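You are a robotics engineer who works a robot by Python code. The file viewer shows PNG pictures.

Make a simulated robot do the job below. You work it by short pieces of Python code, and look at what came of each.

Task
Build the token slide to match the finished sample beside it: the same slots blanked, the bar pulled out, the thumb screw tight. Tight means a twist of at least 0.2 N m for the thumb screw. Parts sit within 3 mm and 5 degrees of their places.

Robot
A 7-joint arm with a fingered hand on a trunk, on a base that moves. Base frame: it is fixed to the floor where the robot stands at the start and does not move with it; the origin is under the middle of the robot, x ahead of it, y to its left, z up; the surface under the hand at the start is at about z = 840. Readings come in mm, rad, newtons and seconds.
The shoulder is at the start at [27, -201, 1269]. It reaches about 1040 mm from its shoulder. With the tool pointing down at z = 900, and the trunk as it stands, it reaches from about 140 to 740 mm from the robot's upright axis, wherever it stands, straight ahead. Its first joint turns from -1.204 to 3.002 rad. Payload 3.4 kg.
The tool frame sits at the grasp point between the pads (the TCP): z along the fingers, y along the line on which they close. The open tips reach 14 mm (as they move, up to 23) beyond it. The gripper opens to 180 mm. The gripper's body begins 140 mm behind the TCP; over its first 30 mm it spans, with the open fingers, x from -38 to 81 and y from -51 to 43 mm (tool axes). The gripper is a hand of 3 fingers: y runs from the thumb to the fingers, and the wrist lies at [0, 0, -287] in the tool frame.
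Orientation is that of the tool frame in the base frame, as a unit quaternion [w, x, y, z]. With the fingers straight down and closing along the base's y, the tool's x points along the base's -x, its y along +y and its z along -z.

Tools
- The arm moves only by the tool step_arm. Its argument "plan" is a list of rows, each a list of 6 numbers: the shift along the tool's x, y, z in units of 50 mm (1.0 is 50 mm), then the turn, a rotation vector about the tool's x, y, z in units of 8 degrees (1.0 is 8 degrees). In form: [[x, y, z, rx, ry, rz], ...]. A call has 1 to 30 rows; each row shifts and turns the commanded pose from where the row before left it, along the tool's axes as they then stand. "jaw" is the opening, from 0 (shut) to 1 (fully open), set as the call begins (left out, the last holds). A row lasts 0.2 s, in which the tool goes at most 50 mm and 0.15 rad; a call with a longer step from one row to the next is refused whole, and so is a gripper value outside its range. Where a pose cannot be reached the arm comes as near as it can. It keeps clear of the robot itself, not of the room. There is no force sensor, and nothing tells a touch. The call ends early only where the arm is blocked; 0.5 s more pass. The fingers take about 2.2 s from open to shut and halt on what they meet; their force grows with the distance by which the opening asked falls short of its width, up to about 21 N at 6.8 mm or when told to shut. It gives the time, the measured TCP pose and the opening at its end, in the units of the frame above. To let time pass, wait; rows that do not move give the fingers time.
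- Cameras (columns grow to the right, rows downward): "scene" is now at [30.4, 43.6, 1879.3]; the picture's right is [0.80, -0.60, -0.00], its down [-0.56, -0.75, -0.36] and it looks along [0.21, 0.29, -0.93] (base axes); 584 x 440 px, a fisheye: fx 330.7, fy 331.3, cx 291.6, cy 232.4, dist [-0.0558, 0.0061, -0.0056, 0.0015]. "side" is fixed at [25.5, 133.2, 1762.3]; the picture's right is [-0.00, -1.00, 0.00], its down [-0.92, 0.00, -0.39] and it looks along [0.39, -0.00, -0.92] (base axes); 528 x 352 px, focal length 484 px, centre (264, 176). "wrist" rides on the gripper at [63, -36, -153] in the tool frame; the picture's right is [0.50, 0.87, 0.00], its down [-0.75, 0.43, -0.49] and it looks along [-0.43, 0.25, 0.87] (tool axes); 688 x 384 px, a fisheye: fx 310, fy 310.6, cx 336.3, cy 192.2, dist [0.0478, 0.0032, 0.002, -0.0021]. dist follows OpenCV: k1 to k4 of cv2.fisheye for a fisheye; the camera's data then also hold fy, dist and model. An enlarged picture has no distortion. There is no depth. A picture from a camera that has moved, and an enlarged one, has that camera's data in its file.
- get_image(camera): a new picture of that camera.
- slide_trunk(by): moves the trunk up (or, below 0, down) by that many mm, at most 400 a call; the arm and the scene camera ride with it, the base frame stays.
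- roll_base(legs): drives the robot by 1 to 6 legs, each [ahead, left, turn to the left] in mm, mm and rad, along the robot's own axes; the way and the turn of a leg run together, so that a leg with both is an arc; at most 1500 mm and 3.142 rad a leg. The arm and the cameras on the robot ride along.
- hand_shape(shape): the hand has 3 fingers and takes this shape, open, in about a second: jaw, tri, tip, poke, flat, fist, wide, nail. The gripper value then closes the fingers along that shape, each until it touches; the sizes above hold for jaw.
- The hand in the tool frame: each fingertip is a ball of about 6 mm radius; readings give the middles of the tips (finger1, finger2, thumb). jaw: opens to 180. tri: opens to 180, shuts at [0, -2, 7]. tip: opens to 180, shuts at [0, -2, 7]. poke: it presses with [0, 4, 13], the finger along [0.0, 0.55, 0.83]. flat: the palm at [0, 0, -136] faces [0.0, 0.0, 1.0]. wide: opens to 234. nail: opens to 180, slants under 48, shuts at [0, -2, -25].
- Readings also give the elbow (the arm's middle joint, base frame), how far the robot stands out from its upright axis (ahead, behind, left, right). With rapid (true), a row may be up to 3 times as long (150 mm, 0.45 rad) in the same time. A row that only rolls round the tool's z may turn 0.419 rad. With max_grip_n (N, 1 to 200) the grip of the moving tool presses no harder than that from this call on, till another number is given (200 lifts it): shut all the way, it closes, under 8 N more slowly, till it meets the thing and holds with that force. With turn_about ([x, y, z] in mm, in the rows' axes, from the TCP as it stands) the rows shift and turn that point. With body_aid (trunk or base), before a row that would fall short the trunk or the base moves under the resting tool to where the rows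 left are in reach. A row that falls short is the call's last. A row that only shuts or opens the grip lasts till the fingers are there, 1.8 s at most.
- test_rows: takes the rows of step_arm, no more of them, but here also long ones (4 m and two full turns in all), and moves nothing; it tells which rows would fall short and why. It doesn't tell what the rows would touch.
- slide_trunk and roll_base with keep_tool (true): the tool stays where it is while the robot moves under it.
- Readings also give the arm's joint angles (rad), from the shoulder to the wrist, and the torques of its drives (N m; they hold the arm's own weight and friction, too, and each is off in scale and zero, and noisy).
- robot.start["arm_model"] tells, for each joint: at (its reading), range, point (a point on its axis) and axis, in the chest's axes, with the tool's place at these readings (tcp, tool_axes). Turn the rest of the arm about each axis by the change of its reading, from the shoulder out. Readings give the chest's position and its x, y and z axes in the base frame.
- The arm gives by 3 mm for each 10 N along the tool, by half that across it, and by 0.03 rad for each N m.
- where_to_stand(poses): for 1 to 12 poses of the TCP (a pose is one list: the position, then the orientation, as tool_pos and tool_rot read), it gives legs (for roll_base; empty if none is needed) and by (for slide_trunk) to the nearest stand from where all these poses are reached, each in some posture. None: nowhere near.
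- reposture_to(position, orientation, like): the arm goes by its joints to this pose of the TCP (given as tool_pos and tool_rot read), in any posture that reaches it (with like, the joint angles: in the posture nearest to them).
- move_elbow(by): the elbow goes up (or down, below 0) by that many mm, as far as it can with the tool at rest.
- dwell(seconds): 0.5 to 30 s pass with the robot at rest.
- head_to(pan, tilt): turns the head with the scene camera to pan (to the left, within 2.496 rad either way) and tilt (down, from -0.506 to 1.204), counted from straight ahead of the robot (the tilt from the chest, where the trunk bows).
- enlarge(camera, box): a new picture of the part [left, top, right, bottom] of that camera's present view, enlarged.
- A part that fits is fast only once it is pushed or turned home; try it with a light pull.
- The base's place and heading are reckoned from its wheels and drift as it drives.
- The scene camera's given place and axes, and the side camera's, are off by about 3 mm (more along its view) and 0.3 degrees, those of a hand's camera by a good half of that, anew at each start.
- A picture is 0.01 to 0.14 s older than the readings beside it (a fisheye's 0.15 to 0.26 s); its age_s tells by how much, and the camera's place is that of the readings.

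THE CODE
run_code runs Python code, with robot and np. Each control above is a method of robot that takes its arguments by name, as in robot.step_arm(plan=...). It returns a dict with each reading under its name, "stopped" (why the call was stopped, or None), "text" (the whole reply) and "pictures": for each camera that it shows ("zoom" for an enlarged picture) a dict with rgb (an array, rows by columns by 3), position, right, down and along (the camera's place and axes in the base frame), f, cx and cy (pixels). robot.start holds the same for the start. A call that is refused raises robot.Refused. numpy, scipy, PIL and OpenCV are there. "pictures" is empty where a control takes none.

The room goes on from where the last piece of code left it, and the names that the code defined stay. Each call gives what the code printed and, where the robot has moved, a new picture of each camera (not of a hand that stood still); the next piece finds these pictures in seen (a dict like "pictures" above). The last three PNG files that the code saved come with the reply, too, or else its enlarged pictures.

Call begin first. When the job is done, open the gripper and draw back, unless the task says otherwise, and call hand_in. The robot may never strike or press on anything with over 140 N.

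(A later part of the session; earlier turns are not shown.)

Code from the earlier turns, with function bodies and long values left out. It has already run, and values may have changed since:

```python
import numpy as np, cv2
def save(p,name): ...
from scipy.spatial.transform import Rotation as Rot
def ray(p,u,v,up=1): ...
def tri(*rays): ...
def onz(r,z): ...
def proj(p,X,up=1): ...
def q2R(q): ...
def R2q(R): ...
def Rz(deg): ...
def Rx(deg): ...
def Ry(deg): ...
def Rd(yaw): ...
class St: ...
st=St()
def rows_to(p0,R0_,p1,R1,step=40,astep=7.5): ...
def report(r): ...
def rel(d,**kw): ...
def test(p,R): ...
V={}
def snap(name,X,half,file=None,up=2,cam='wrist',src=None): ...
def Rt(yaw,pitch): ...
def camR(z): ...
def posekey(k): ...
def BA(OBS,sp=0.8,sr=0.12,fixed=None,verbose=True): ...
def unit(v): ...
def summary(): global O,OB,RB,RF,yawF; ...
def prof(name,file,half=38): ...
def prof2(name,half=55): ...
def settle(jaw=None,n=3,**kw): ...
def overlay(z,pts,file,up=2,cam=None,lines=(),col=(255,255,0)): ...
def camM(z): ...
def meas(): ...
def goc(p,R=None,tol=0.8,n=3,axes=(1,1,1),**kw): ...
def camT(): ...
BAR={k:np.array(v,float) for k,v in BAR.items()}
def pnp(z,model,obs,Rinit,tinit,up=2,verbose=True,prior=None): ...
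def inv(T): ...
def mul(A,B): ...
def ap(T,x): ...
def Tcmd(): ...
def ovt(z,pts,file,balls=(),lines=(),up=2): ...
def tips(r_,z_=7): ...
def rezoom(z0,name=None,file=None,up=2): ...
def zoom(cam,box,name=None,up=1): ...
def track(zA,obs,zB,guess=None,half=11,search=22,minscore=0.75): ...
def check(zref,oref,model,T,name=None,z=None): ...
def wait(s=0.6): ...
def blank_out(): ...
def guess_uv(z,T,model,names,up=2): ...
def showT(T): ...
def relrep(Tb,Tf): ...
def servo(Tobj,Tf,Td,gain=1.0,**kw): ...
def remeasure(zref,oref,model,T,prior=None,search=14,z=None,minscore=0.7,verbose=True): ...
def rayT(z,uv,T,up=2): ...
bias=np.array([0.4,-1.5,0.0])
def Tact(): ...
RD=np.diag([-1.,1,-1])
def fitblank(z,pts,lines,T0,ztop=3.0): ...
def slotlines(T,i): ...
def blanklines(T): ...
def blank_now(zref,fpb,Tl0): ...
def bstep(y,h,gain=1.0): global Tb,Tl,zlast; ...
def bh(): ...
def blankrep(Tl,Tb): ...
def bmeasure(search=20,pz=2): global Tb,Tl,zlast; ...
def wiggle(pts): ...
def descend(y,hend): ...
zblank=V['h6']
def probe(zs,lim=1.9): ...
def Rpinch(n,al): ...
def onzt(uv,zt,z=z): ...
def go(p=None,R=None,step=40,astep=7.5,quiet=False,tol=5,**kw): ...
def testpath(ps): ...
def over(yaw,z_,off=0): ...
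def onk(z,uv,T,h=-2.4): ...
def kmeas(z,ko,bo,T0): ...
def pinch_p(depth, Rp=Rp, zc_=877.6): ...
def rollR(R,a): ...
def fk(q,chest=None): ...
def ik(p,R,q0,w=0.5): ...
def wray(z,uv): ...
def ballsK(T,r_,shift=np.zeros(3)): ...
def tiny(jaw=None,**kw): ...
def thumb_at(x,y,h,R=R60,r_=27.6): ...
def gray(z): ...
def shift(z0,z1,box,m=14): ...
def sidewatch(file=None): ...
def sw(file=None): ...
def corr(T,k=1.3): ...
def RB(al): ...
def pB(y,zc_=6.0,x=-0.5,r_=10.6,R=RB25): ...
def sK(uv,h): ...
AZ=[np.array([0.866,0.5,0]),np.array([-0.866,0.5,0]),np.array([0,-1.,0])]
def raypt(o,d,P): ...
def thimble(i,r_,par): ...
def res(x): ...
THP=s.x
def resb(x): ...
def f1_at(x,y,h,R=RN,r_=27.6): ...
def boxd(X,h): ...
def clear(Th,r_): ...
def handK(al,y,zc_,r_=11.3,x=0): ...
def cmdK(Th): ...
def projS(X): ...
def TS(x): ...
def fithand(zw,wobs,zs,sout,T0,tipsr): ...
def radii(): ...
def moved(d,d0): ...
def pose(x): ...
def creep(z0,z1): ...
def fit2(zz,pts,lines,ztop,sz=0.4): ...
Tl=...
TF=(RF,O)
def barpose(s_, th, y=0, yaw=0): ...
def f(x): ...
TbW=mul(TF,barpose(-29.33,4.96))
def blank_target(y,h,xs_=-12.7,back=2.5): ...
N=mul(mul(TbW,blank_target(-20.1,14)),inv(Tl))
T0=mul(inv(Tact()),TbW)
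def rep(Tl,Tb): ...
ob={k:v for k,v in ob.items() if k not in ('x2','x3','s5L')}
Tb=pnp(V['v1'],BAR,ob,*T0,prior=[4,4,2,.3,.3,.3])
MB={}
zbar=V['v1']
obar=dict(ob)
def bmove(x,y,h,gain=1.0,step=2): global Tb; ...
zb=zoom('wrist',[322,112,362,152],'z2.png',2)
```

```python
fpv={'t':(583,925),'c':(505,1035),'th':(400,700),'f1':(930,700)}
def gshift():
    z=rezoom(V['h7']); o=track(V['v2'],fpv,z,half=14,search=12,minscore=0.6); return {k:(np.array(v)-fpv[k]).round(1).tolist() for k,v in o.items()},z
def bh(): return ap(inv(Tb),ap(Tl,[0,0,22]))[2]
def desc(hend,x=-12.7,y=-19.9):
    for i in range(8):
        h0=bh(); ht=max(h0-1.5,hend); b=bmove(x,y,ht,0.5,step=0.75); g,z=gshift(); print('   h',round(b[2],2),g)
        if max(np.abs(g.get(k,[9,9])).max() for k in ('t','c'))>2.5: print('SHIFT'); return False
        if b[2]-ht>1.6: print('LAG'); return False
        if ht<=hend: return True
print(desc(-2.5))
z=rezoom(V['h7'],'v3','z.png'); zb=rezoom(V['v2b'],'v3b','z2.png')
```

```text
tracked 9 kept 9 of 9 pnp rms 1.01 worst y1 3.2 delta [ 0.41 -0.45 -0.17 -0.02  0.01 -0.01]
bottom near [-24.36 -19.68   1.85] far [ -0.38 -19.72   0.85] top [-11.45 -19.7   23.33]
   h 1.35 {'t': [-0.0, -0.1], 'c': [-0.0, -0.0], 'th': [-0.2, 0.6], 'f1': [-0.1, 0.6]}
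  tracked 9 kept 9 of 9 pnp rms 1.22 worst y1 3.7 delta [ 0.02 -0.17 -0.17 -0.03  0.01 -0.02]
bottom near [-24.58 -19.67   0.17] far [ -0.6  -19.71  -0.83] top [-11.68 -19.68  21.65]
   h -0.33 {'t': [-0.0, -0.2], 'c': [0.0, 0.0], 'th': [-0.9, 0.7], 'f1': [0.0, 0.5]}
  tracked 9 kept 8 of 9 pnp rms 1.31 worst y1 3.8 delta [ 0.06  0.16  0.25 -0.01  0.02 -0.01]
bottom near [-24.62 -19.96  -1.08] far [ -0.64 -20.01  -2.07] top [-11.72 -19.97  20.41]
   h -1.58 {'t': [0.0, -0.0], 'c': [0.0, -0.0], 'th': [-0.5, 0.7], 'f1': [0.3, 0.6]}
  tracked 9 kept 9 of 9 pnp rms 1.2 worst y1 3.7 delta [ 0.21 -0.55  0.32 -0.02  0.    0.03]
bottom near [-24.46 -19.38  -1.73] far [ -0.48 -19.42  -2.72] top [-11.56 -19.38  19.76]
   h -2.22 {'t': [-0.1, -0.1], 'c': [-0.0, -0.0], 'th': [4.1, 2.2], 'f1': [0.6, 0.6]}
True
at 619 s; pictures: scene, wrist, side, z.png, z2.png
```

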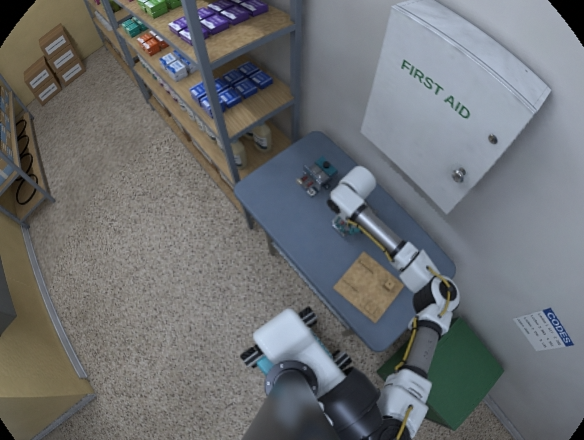

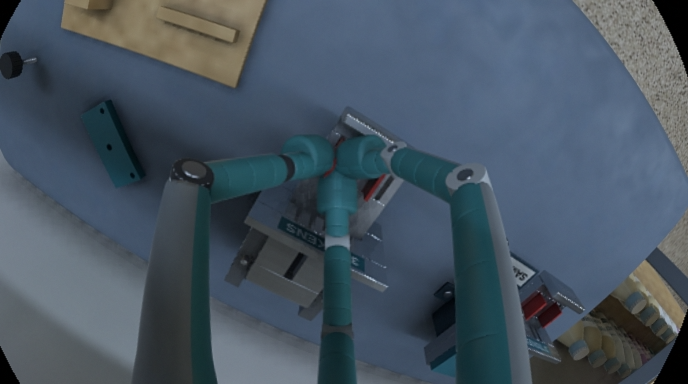

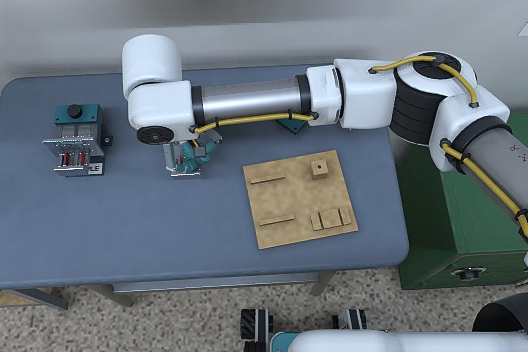

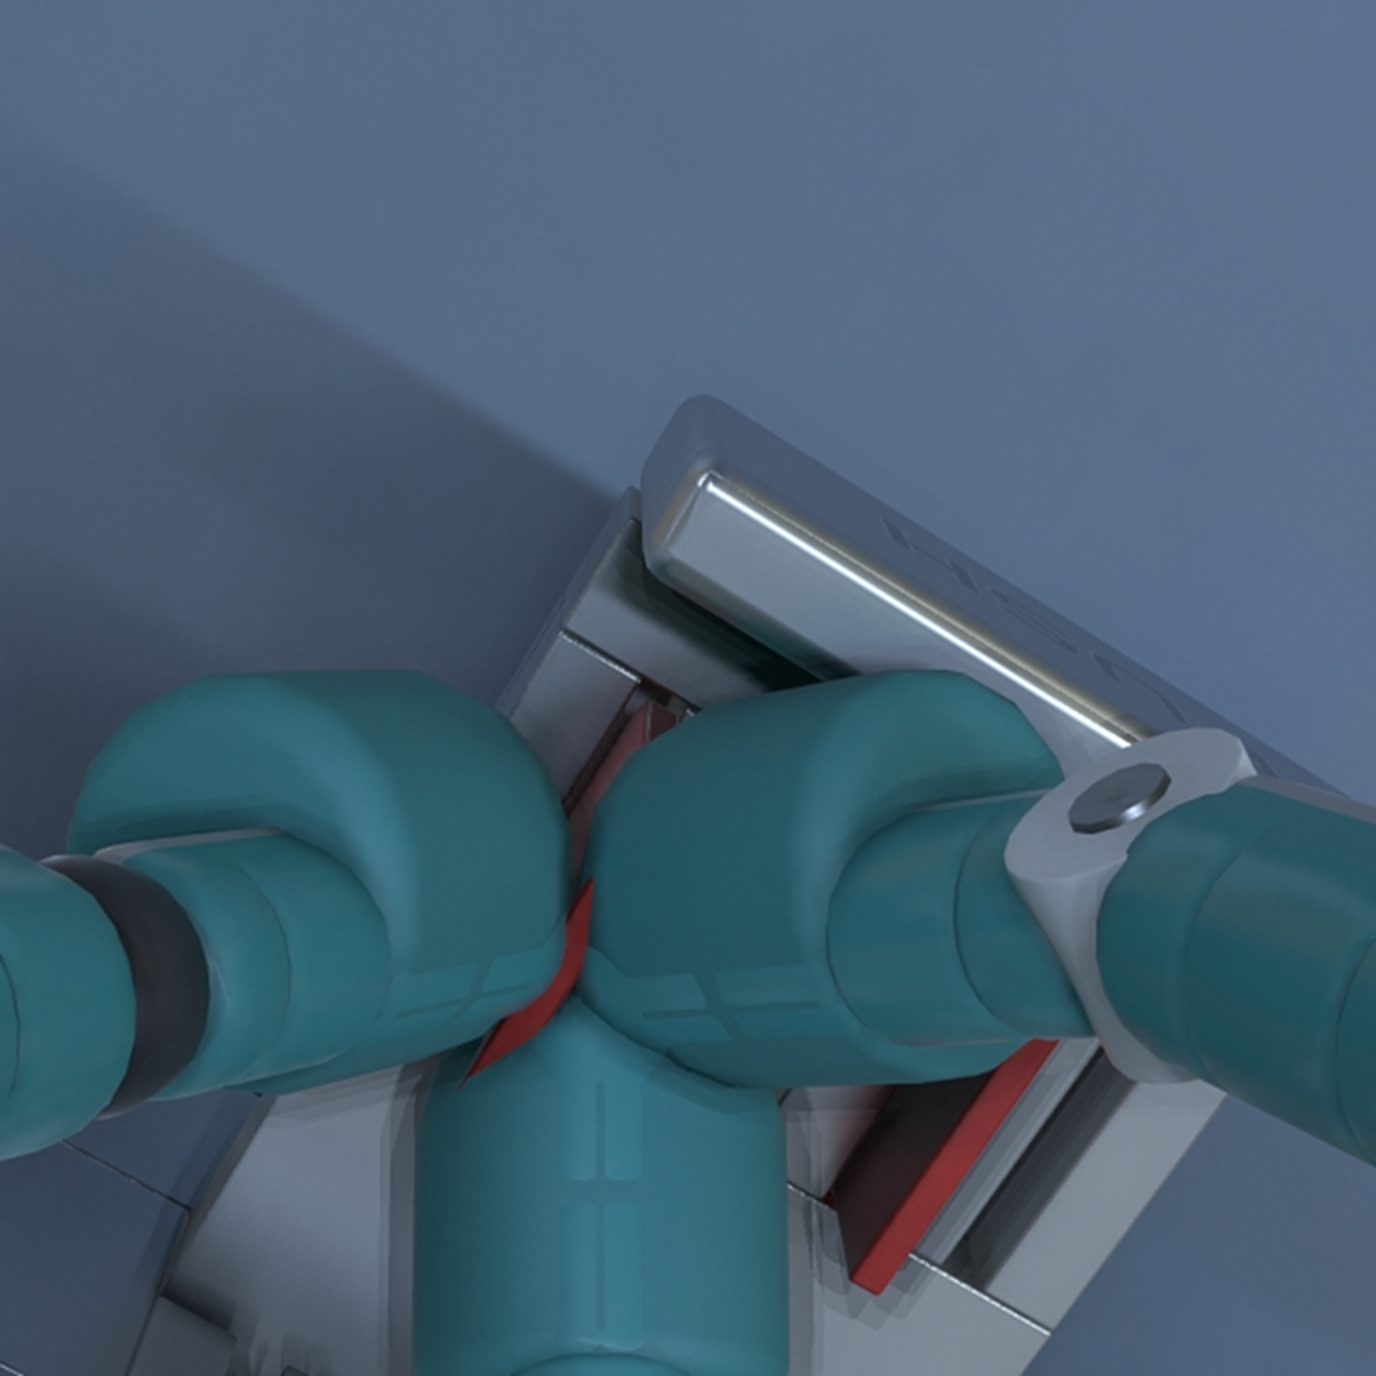

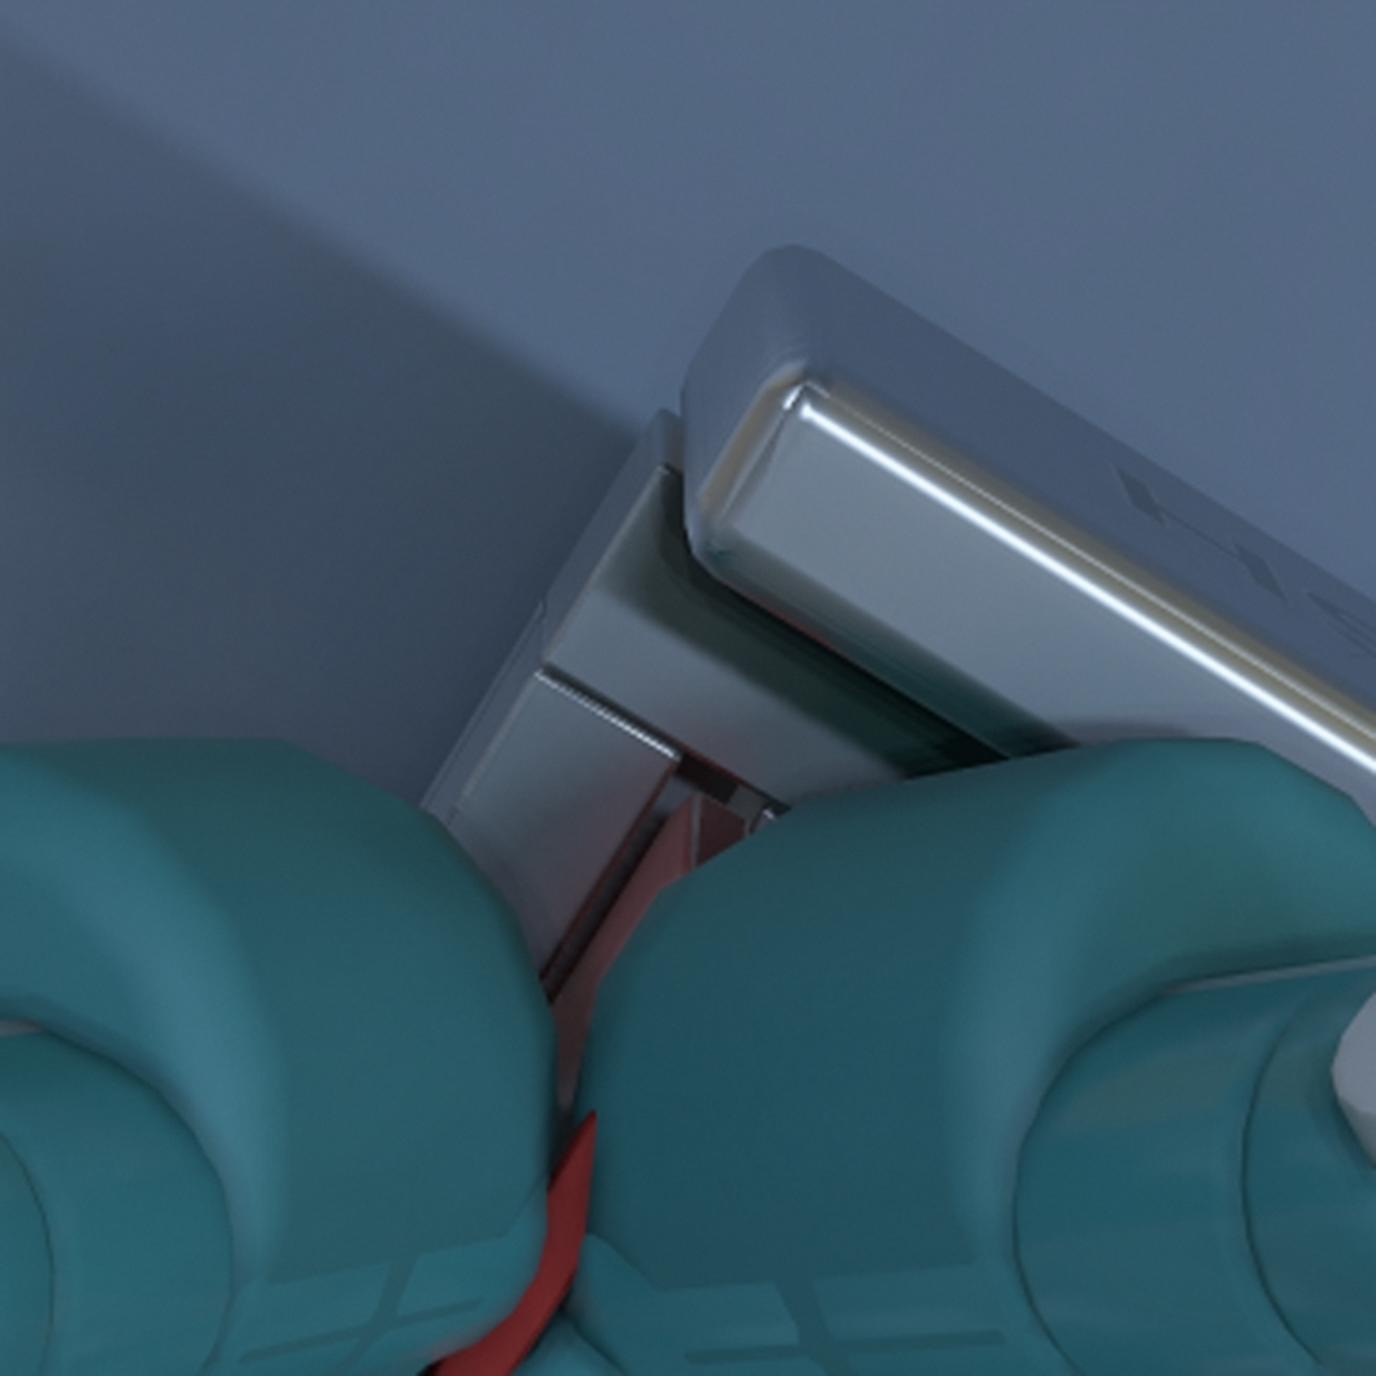

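```python
print(bh())
z=rezoom(V['h7'],'tmp','z.png')
```

```text
-2.220361524467503
at 619 s; pictures: z.png
```

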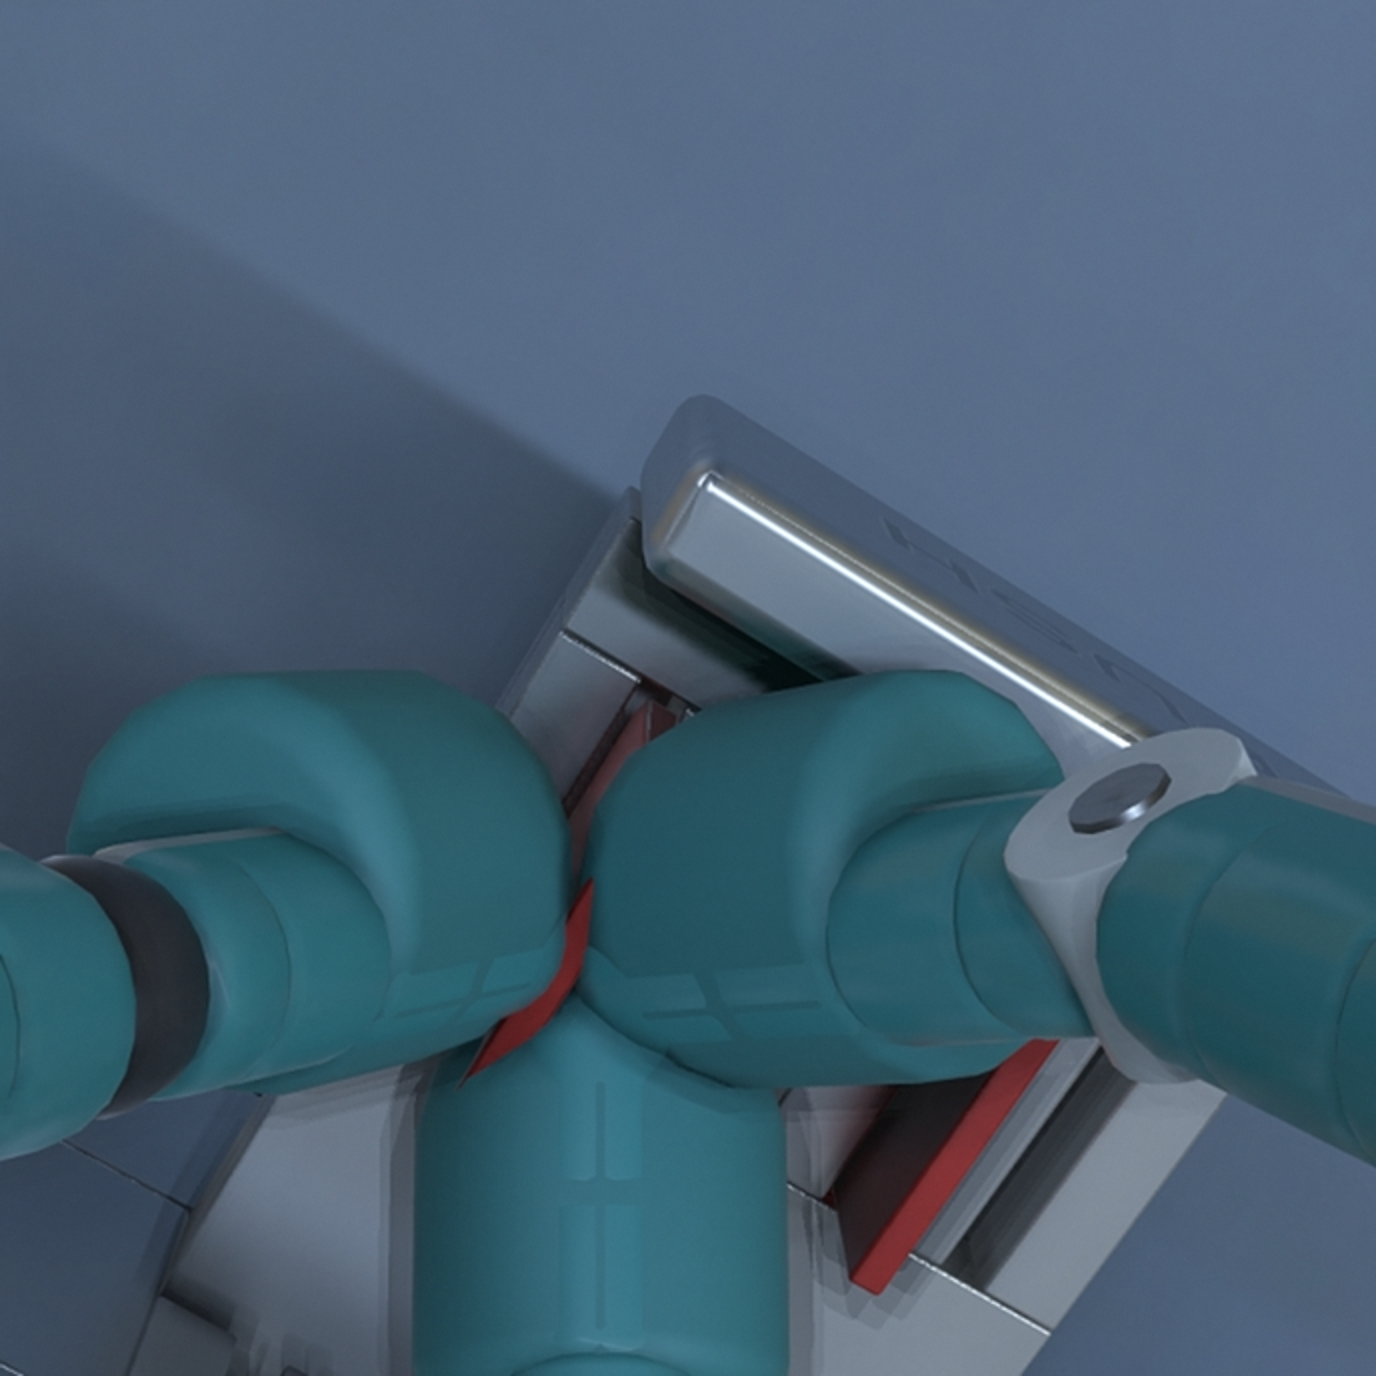

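```python
ok=desc(-5.0,x=-12.7,y=-19.9); print(ok)
z=rezoom(V['h7'],'i1','z.png'); z=rezoom(V['v2b'],'i1b','z2.png')
```

```text
tracked 9 kept 8 of 9 pnp rms 1.24 worst y1 4.1 delta [ 0.04  0.59 -0.39 -0.01 -0.   -0.05]
bottom near [-24.63 -20.29  -3.59] far [ -0.65 -20.35  -4.58] top [-11.73 -20.3   17.9 ]
   h -4.08 {'t': [0.1, 0.4], 'c': [-2.2, 1.5], 'th': [-1.3, 0.8], 'f1': [-0.3, 0.6]}
  tracked 8 kept 7 of 9 pnp rms 1.26 worst y1 3.5 delta [ 0.25 -0.28  0.15 -0.04 -0.01  0.01]
bottom near [-24.44 -19.83  -4.36] far [ -0.46 -19.88  -5.36] top [-11.54 -19.81  17.12]
   h -4.86 {'t': [0.0, 0.1], 'c': [0.1, 0.2], 'th': [9.4, 4.1], 'f1': [1.1, 0.6]}
True
at 622 s; pictures: scene, wrist, side, z.png, z2.png
```

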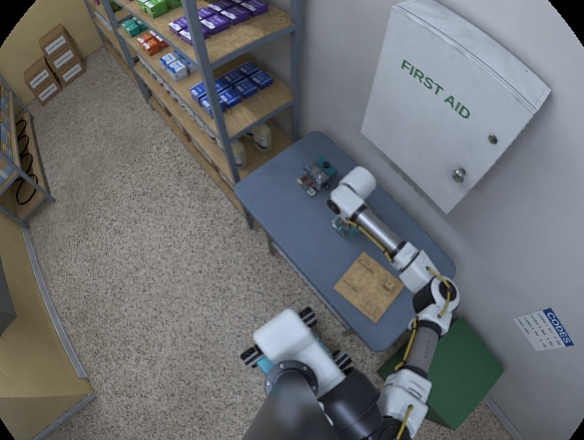

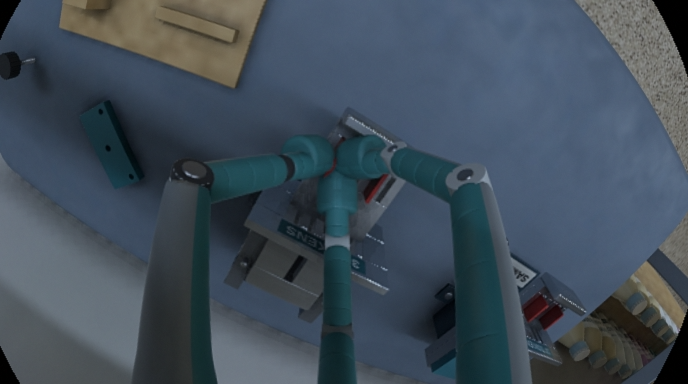

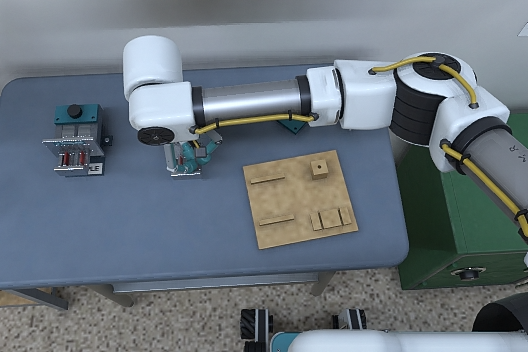

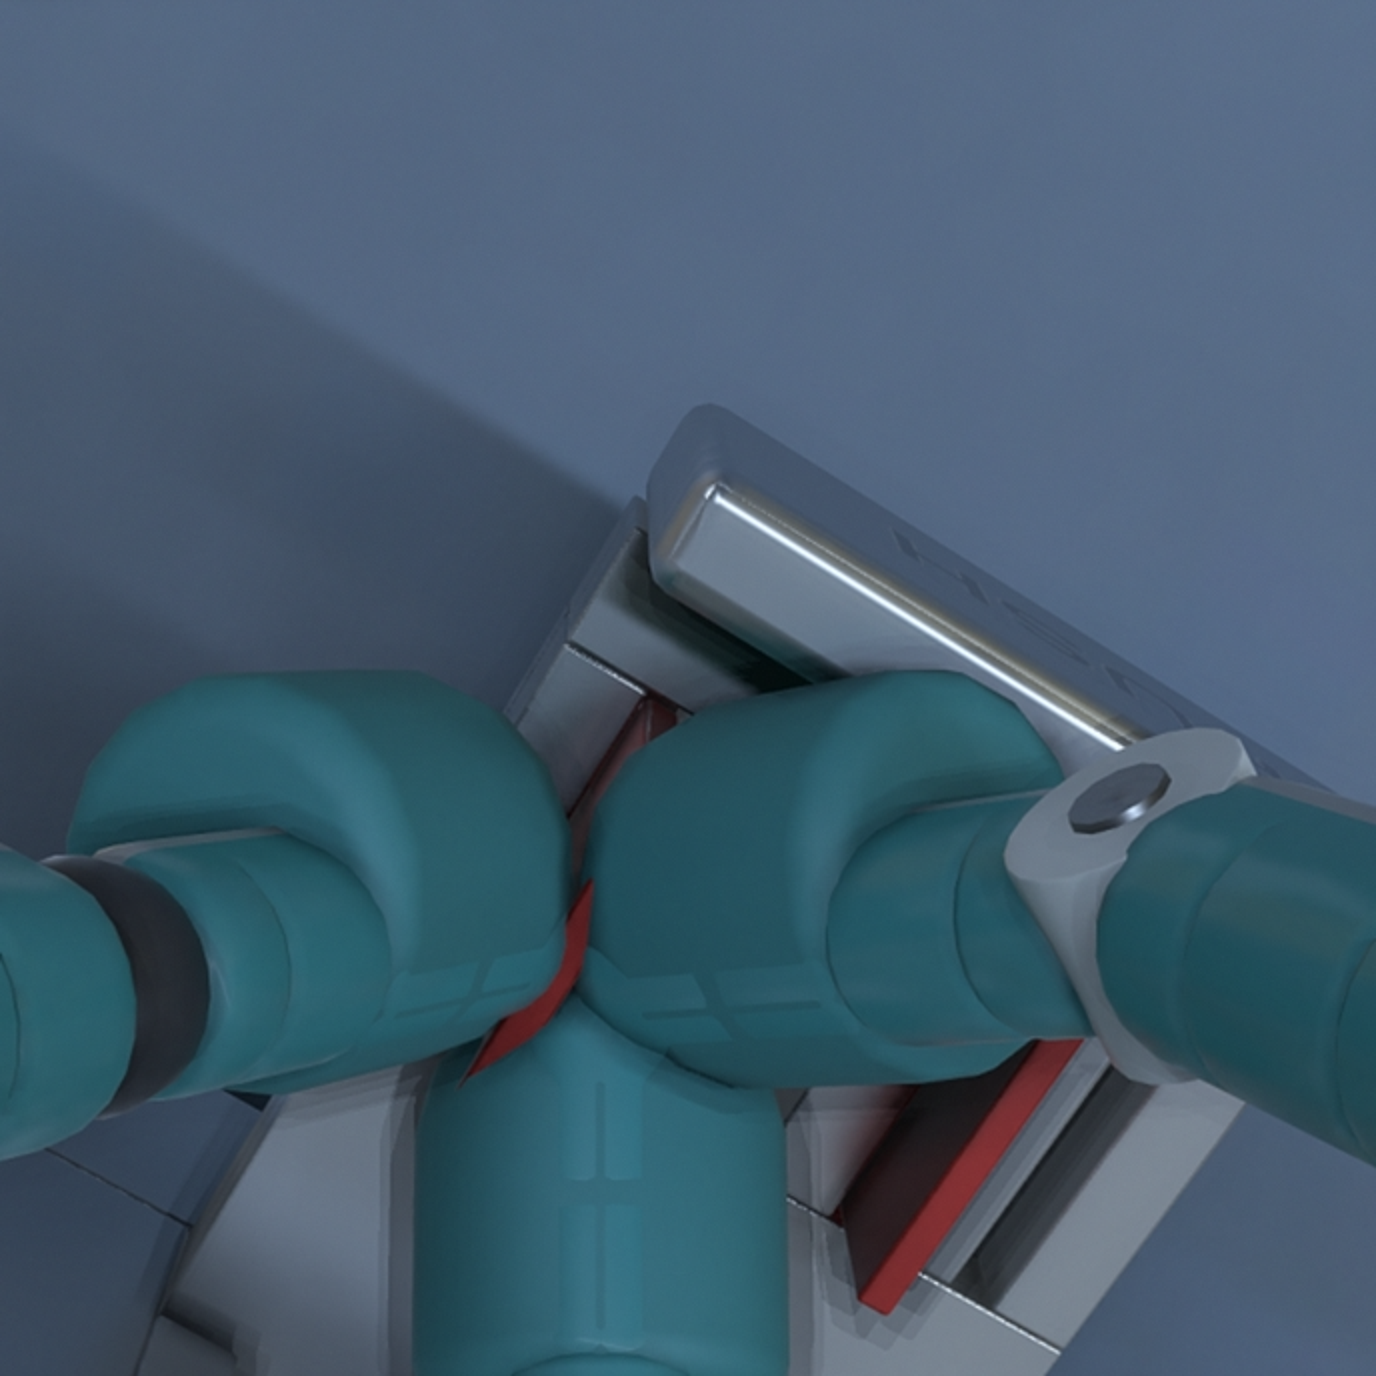

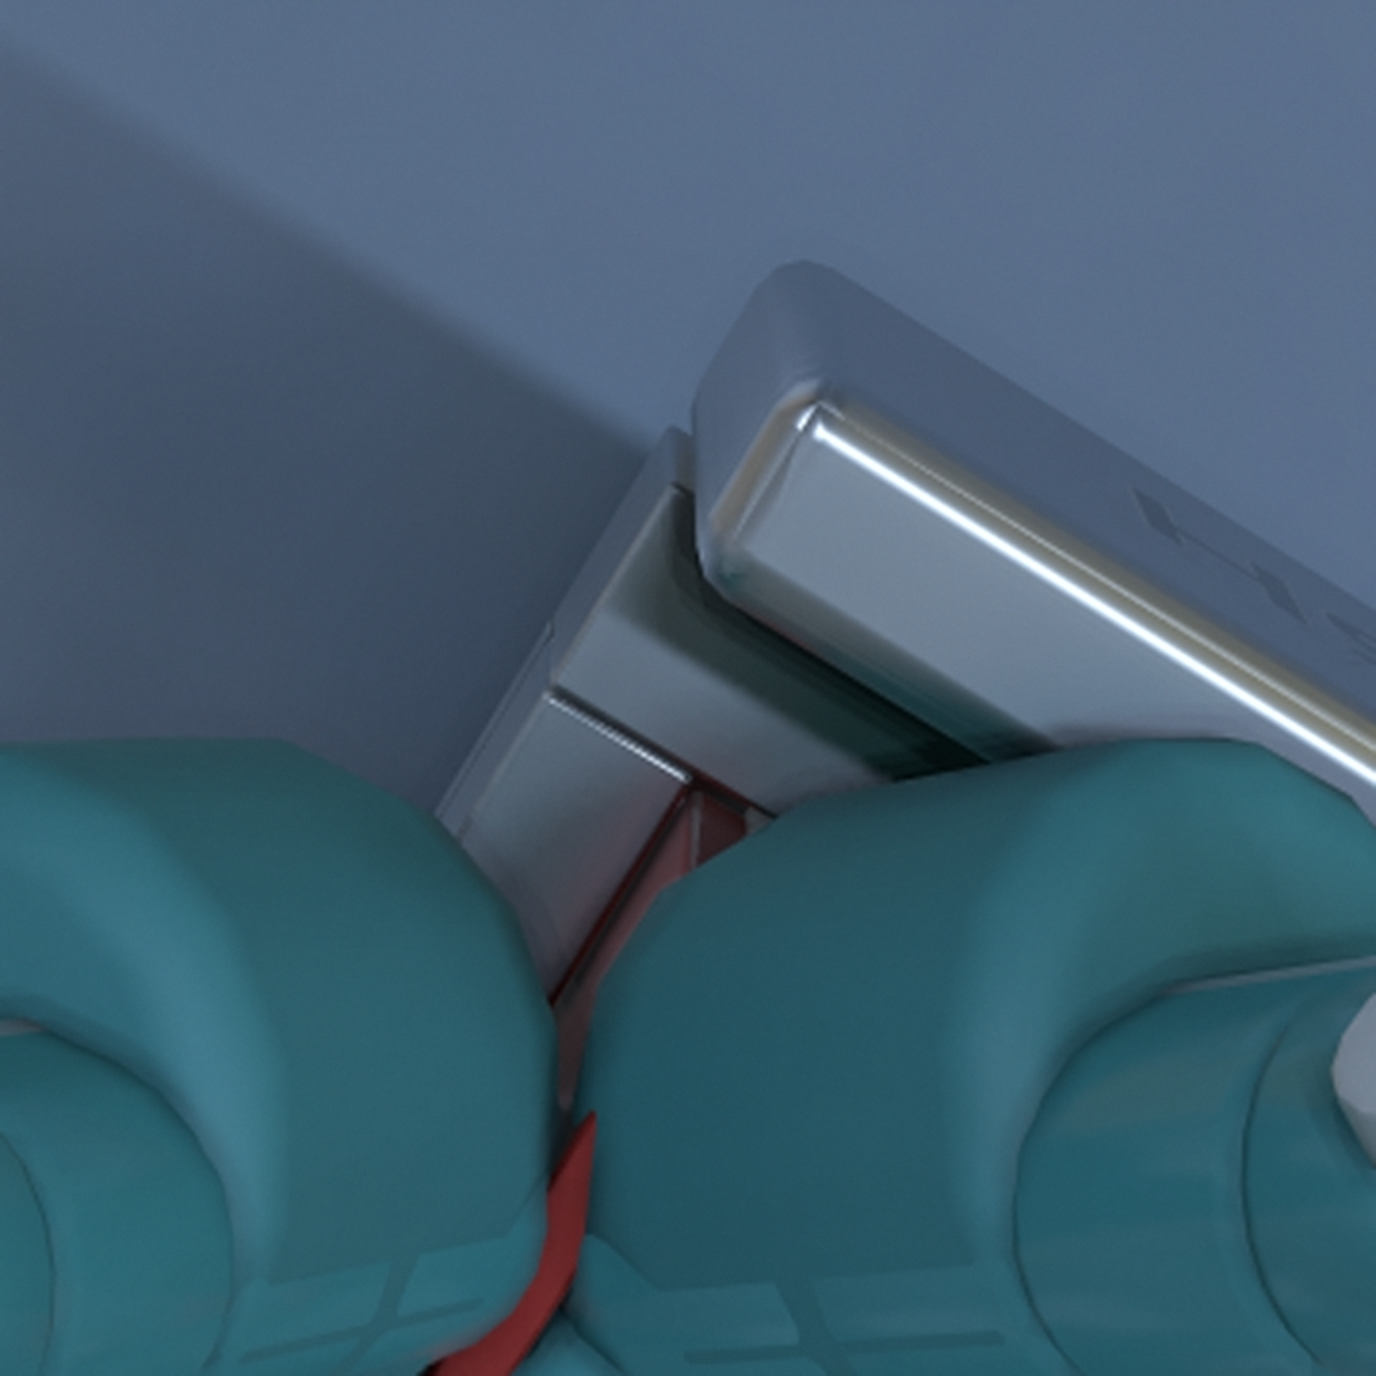

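```python
ok=desc(-6.8,x=-12.6,y=-19.9); print(ok)
z=rezoom(V['h7'],'i2','z.png'); z=rezoom(V['v2b'],'i2b','z2.png')
print(st.last['text'])
```

```text
tracked 7 kept 7 of 9 pnp rms 1.43 worst y1 3.7 delta [-0.35  0.33  0.44 -0.01  0.   -0.04]
bottom near [-24.89 -20.2   -5.38] far [ -0.91 -20.27  -6.37] top [-11.99 -20.19  16.11]
   h -5.87 {'t': [0.1, 0.3], 'c': [-0.3, -0.0], 'th': [4.4, 2.3], 'f1': [0.5, 0.6]}
  tracked 8 kept 6 of 9 pnp rms 0.54 worst x1 0.9 delta [0.55 0.35 0.61 0.01 0.   0.1 ]
bottom near [-24.16 -20.36  -5.7 ] far [ -0.18 -20.39  -6.69] top [-11.26 -20.34  15.79]
   h -6.19 {'t': [0.2, 0.6], 'c': [-2.2, 1.5], 'th': [-3.8, 0.7], 'f1': [0.7, 0.6]}
True
t: 624.5
tool_pos: [417.7, 265.0, 924.0]
tool_rot: [0.004, -0.04, 0.999, -0.031]
gripper_width: 6.9
shape: jaw
fingertips: [[3.7, 3.6, 5.3], [-4.9, 3.2, 5.2], [0.2, -8.2, 5.9]]
joint angles: [1.178, -0.234, -1.625, 1.447, 1.178, -1.627, 0.04]
joint torques: [22.27, -4.55, 8.73, 1.8, -0.99, -0.11, -0.07]
elbow: [361.5, -83.9, 1226.7]
trunk travel left (down, up): [-475.0, 67.0]
robot x, y, heading: [1.0, -4.2, 0.0]
stands out: [472.0, 256.0, 328.0, 272.0]
chest position: [4.5, -0.6, 1369.9]
chest axes: [[1.0, 0.0, -0.0052], [0.0, 1.0, 0.0003], [0.0052, -0.0003, 1.0]]
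head pan, tilt: [0.932, 1.201]
at 624 s; pictures: scene, wrist, side, z.png, z2.png
```

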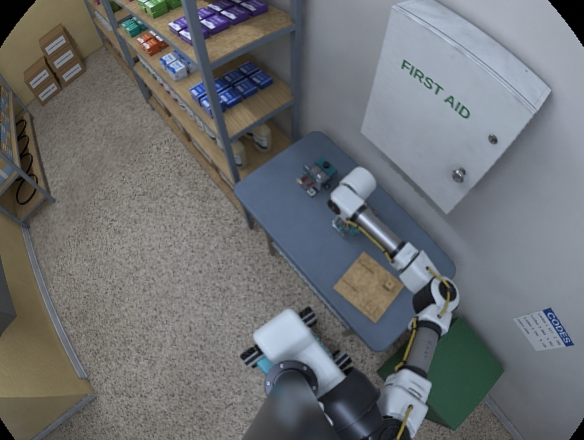

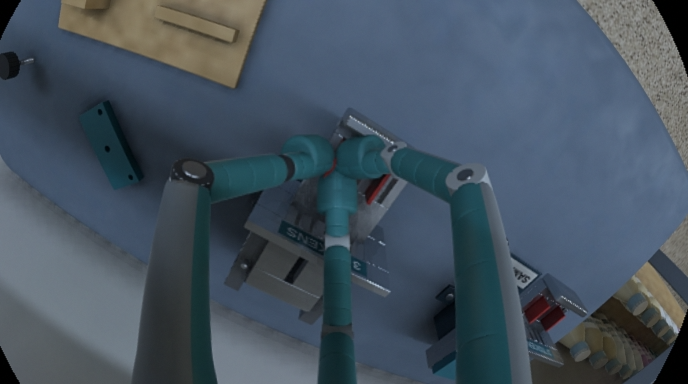

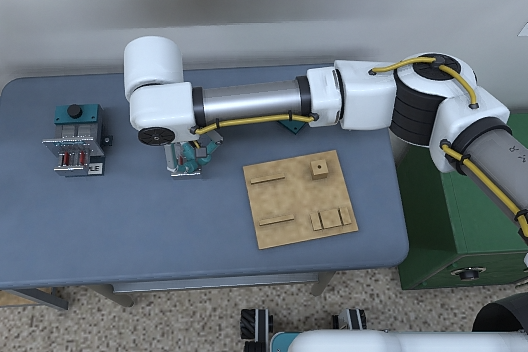

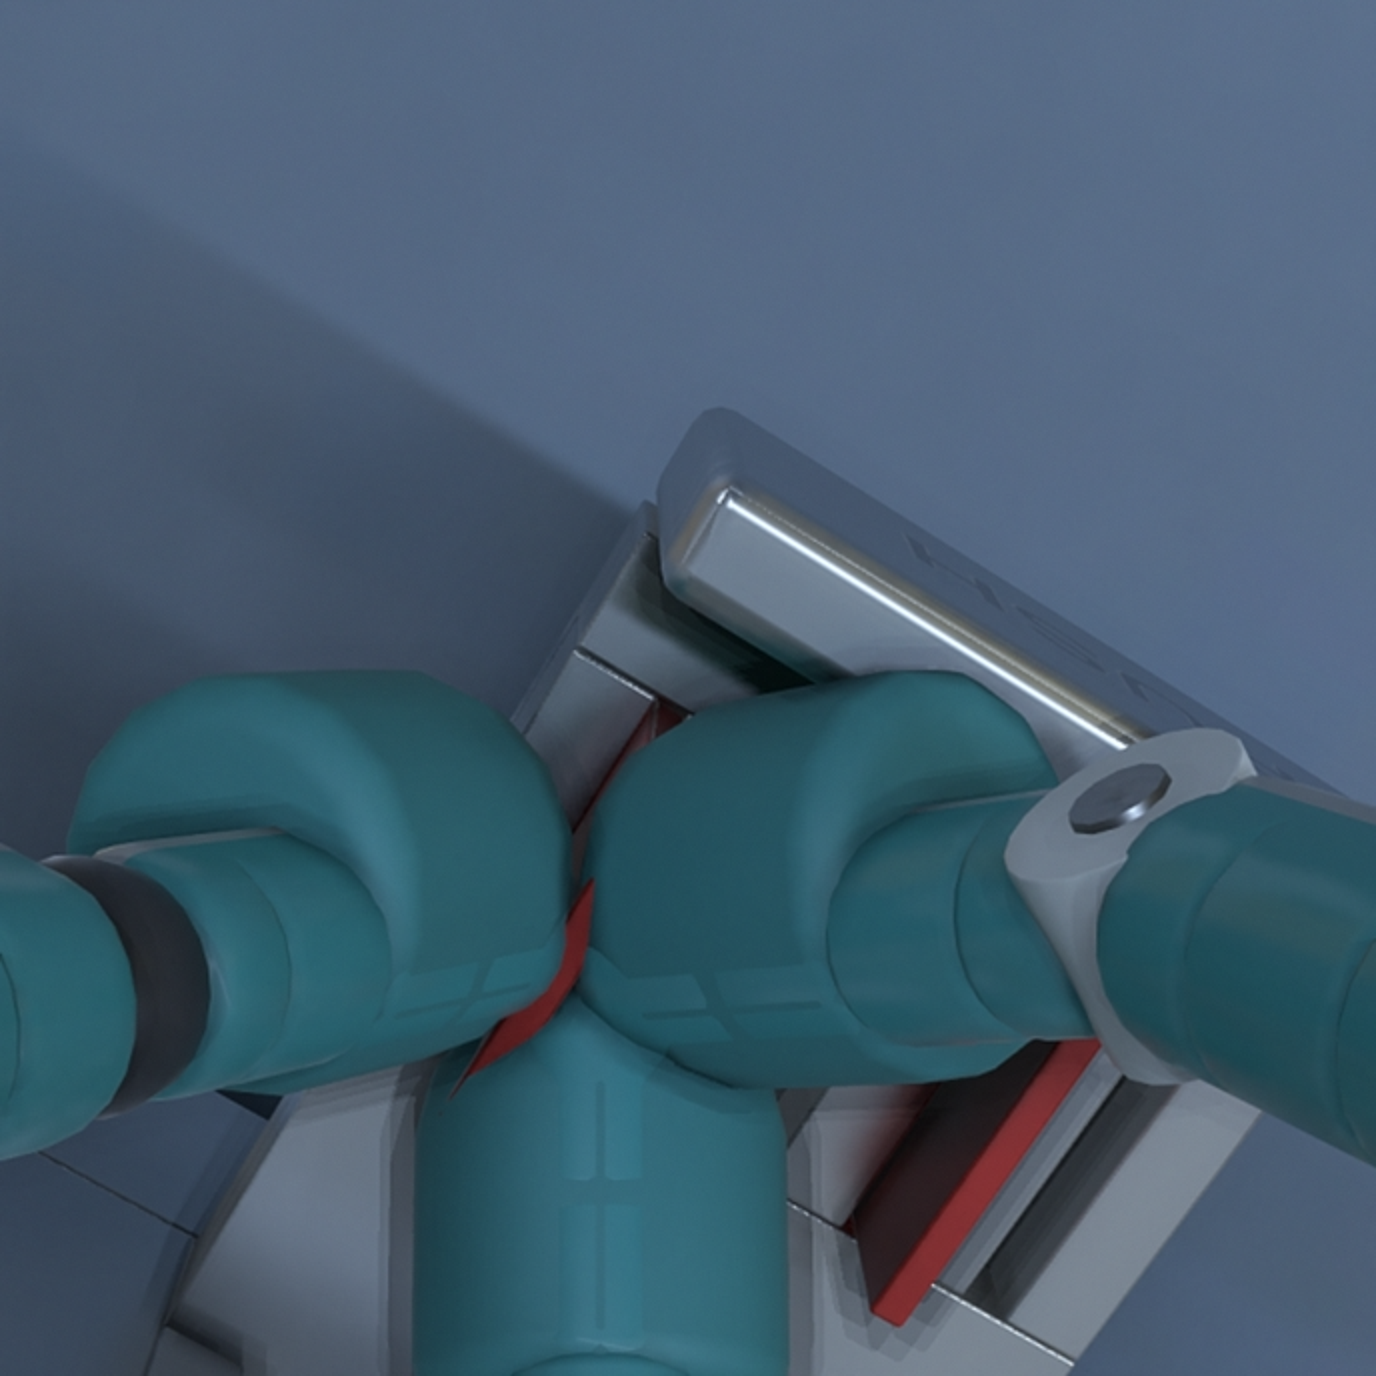

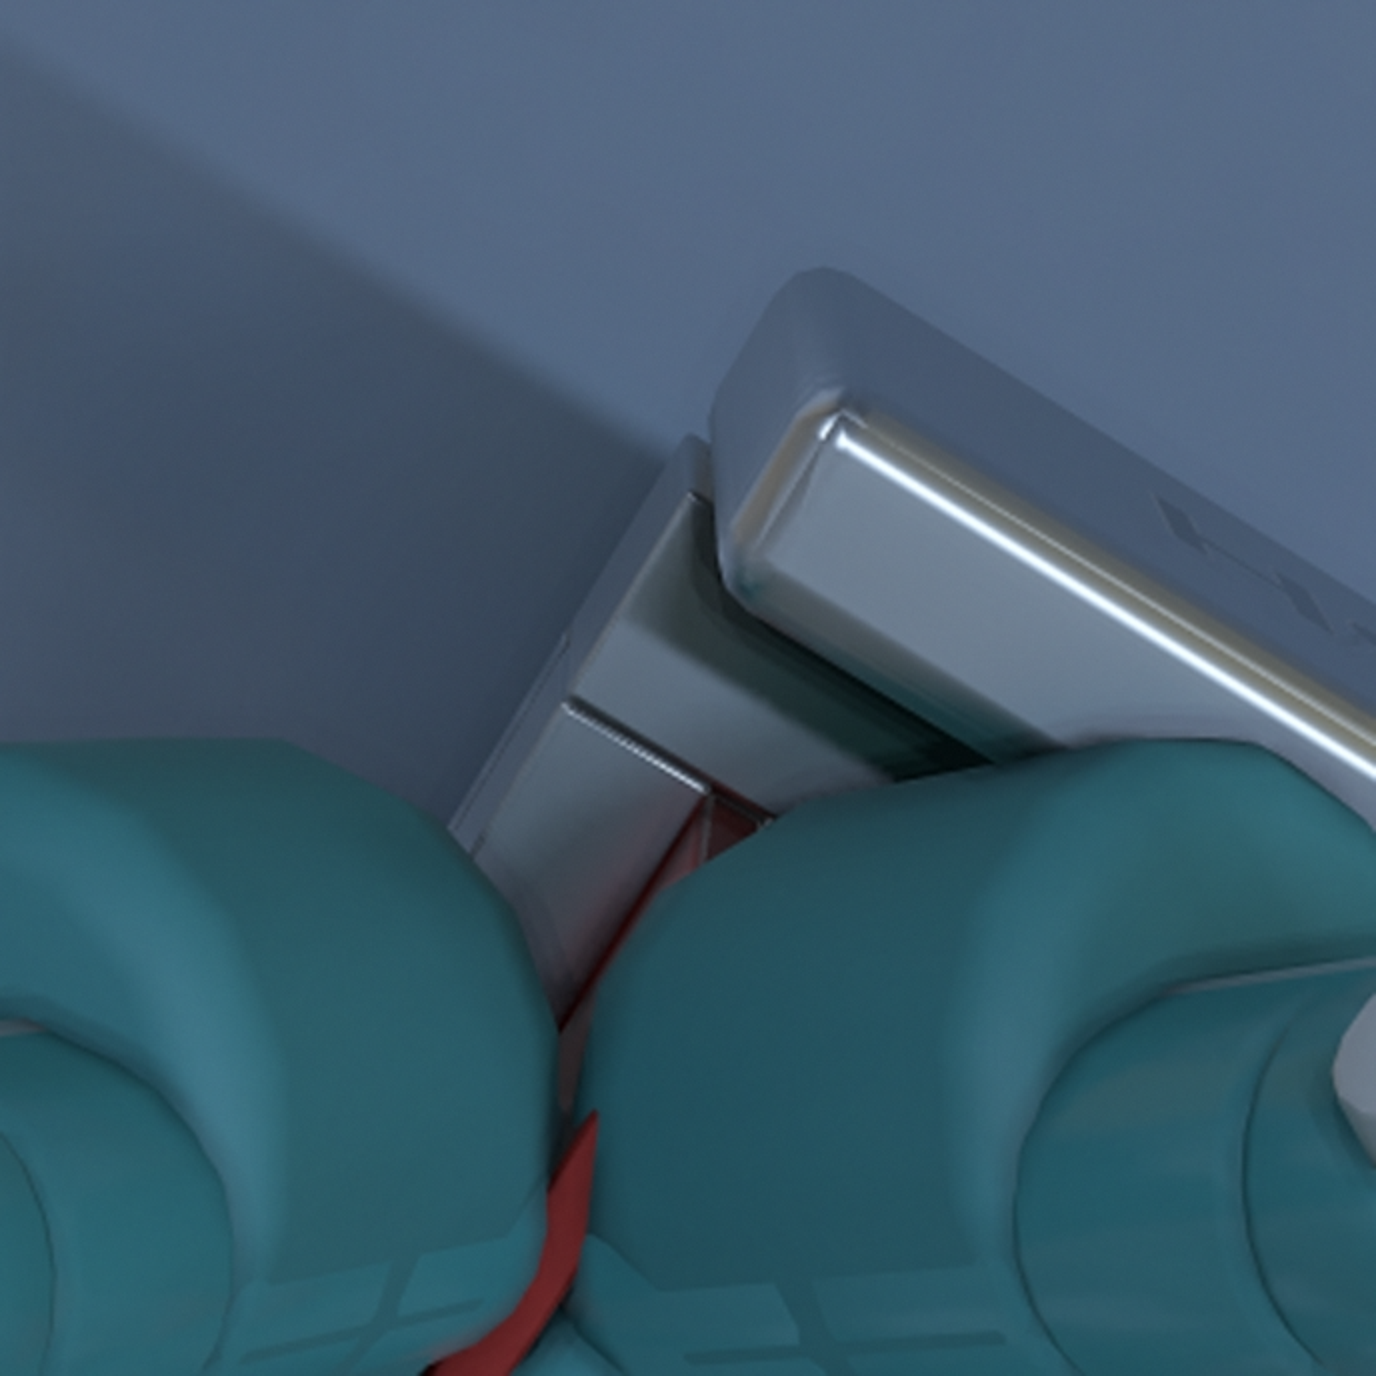

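```python
print(THP, AZ)
TFt=mul(Tb,inv(barpose(-29.33,4.96)))  # frame in tool
Ttf=inv(TFt); print('TCP in frame',Ttf[1]); print(Ttf[0].round(3))
for r_ in [9,13.5,15.5]:
    for i in range(3):
        th=thimble(i,r_,THP); print(r_,i,[np.round(ap(Ttf,t_),1) if np.ndim(t_) else t_ for t_ in th])
```

```text
[ 7.24  0.11 11.99 36.84] [array([0.87, 0.5 , 0.  ]), array([-0.87,  0.5 ,  0.  ]), array([ 0., -1.,  0.])]
TCP in frame [-42.12 -17.49  27.19]
[[-1.   -0.01  0.01]
 [-0.01  1.   -0.06]
 [-0.01 -0.06 -1.  ]]
9 0 [array([-56.2, -10. ,  19.4]), array([-42.7, -17.1,  28. ]), np.float64(11.985033195238382)]
9 1 [array([-28.1,  -9.6,  19.7]), array([-41.6, -17.1,  28. ]), np.float64(11.985033195238382)]
9 2 [array([-41.8, -34.2,  21.1]), array([-42.1, -18. ,  28. ]), np.float64(11.985033195238382)]
13.5 0 [array([-60.1,  -7.9,  19.2]), array([-42.7, -17.1,  28. ]), np.float64(11.985033195238382)]
13.5 1 [array([-24.2,  -7.3,  19.6]), array([-41.6, -17.1,  28. ]), np.float64(11.985033195238382)]
13.5 2 [array([-41.8, -38.6,  21.4]), array([-42.1, -18. ,  28. ]), np.float64(11.985033195238382)]
15.5 0 [array([-61.9,  -6.9,  19.2]), array([-42.7, -17.1,  28. ]), np.float64(11.985033195238382)]
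15.5 1 [array([-22.5,  -6.3,  19.6]), array([-41.6, -17.1,  28. ]), np.float64(11.985033195238382)]
15.5 2 [array([-41.7, -40.6,  21.6]), array([-42.1, -18. ,  28. ]), np.float64(11.985033195238382)]
at 624 s; pictures: none, as the robot has not moved
```

```python
go(st.p+RF@np.array([3.5,1.3,0]),step=6,jaw=0.09); wait(0.8)
print(st.last['gripper_width'],st.last['fingertips'])
z=rezoom(V['h7'],'i3','z.png')
```

```text
t 625.2 cmd [422.16 268.78 924.67] meas-cmd [-2.16 -3.18 -1.67] rot err deg [0.   0.17 0.09] w 11.3 stop None
17.4 [[9.8, 6.6, 6.0], [-9.1, 5.7, 5.6], [0.3, -13.1, 6.5]]
at 626 s; pictures: scene, wrist, side, z.png
```

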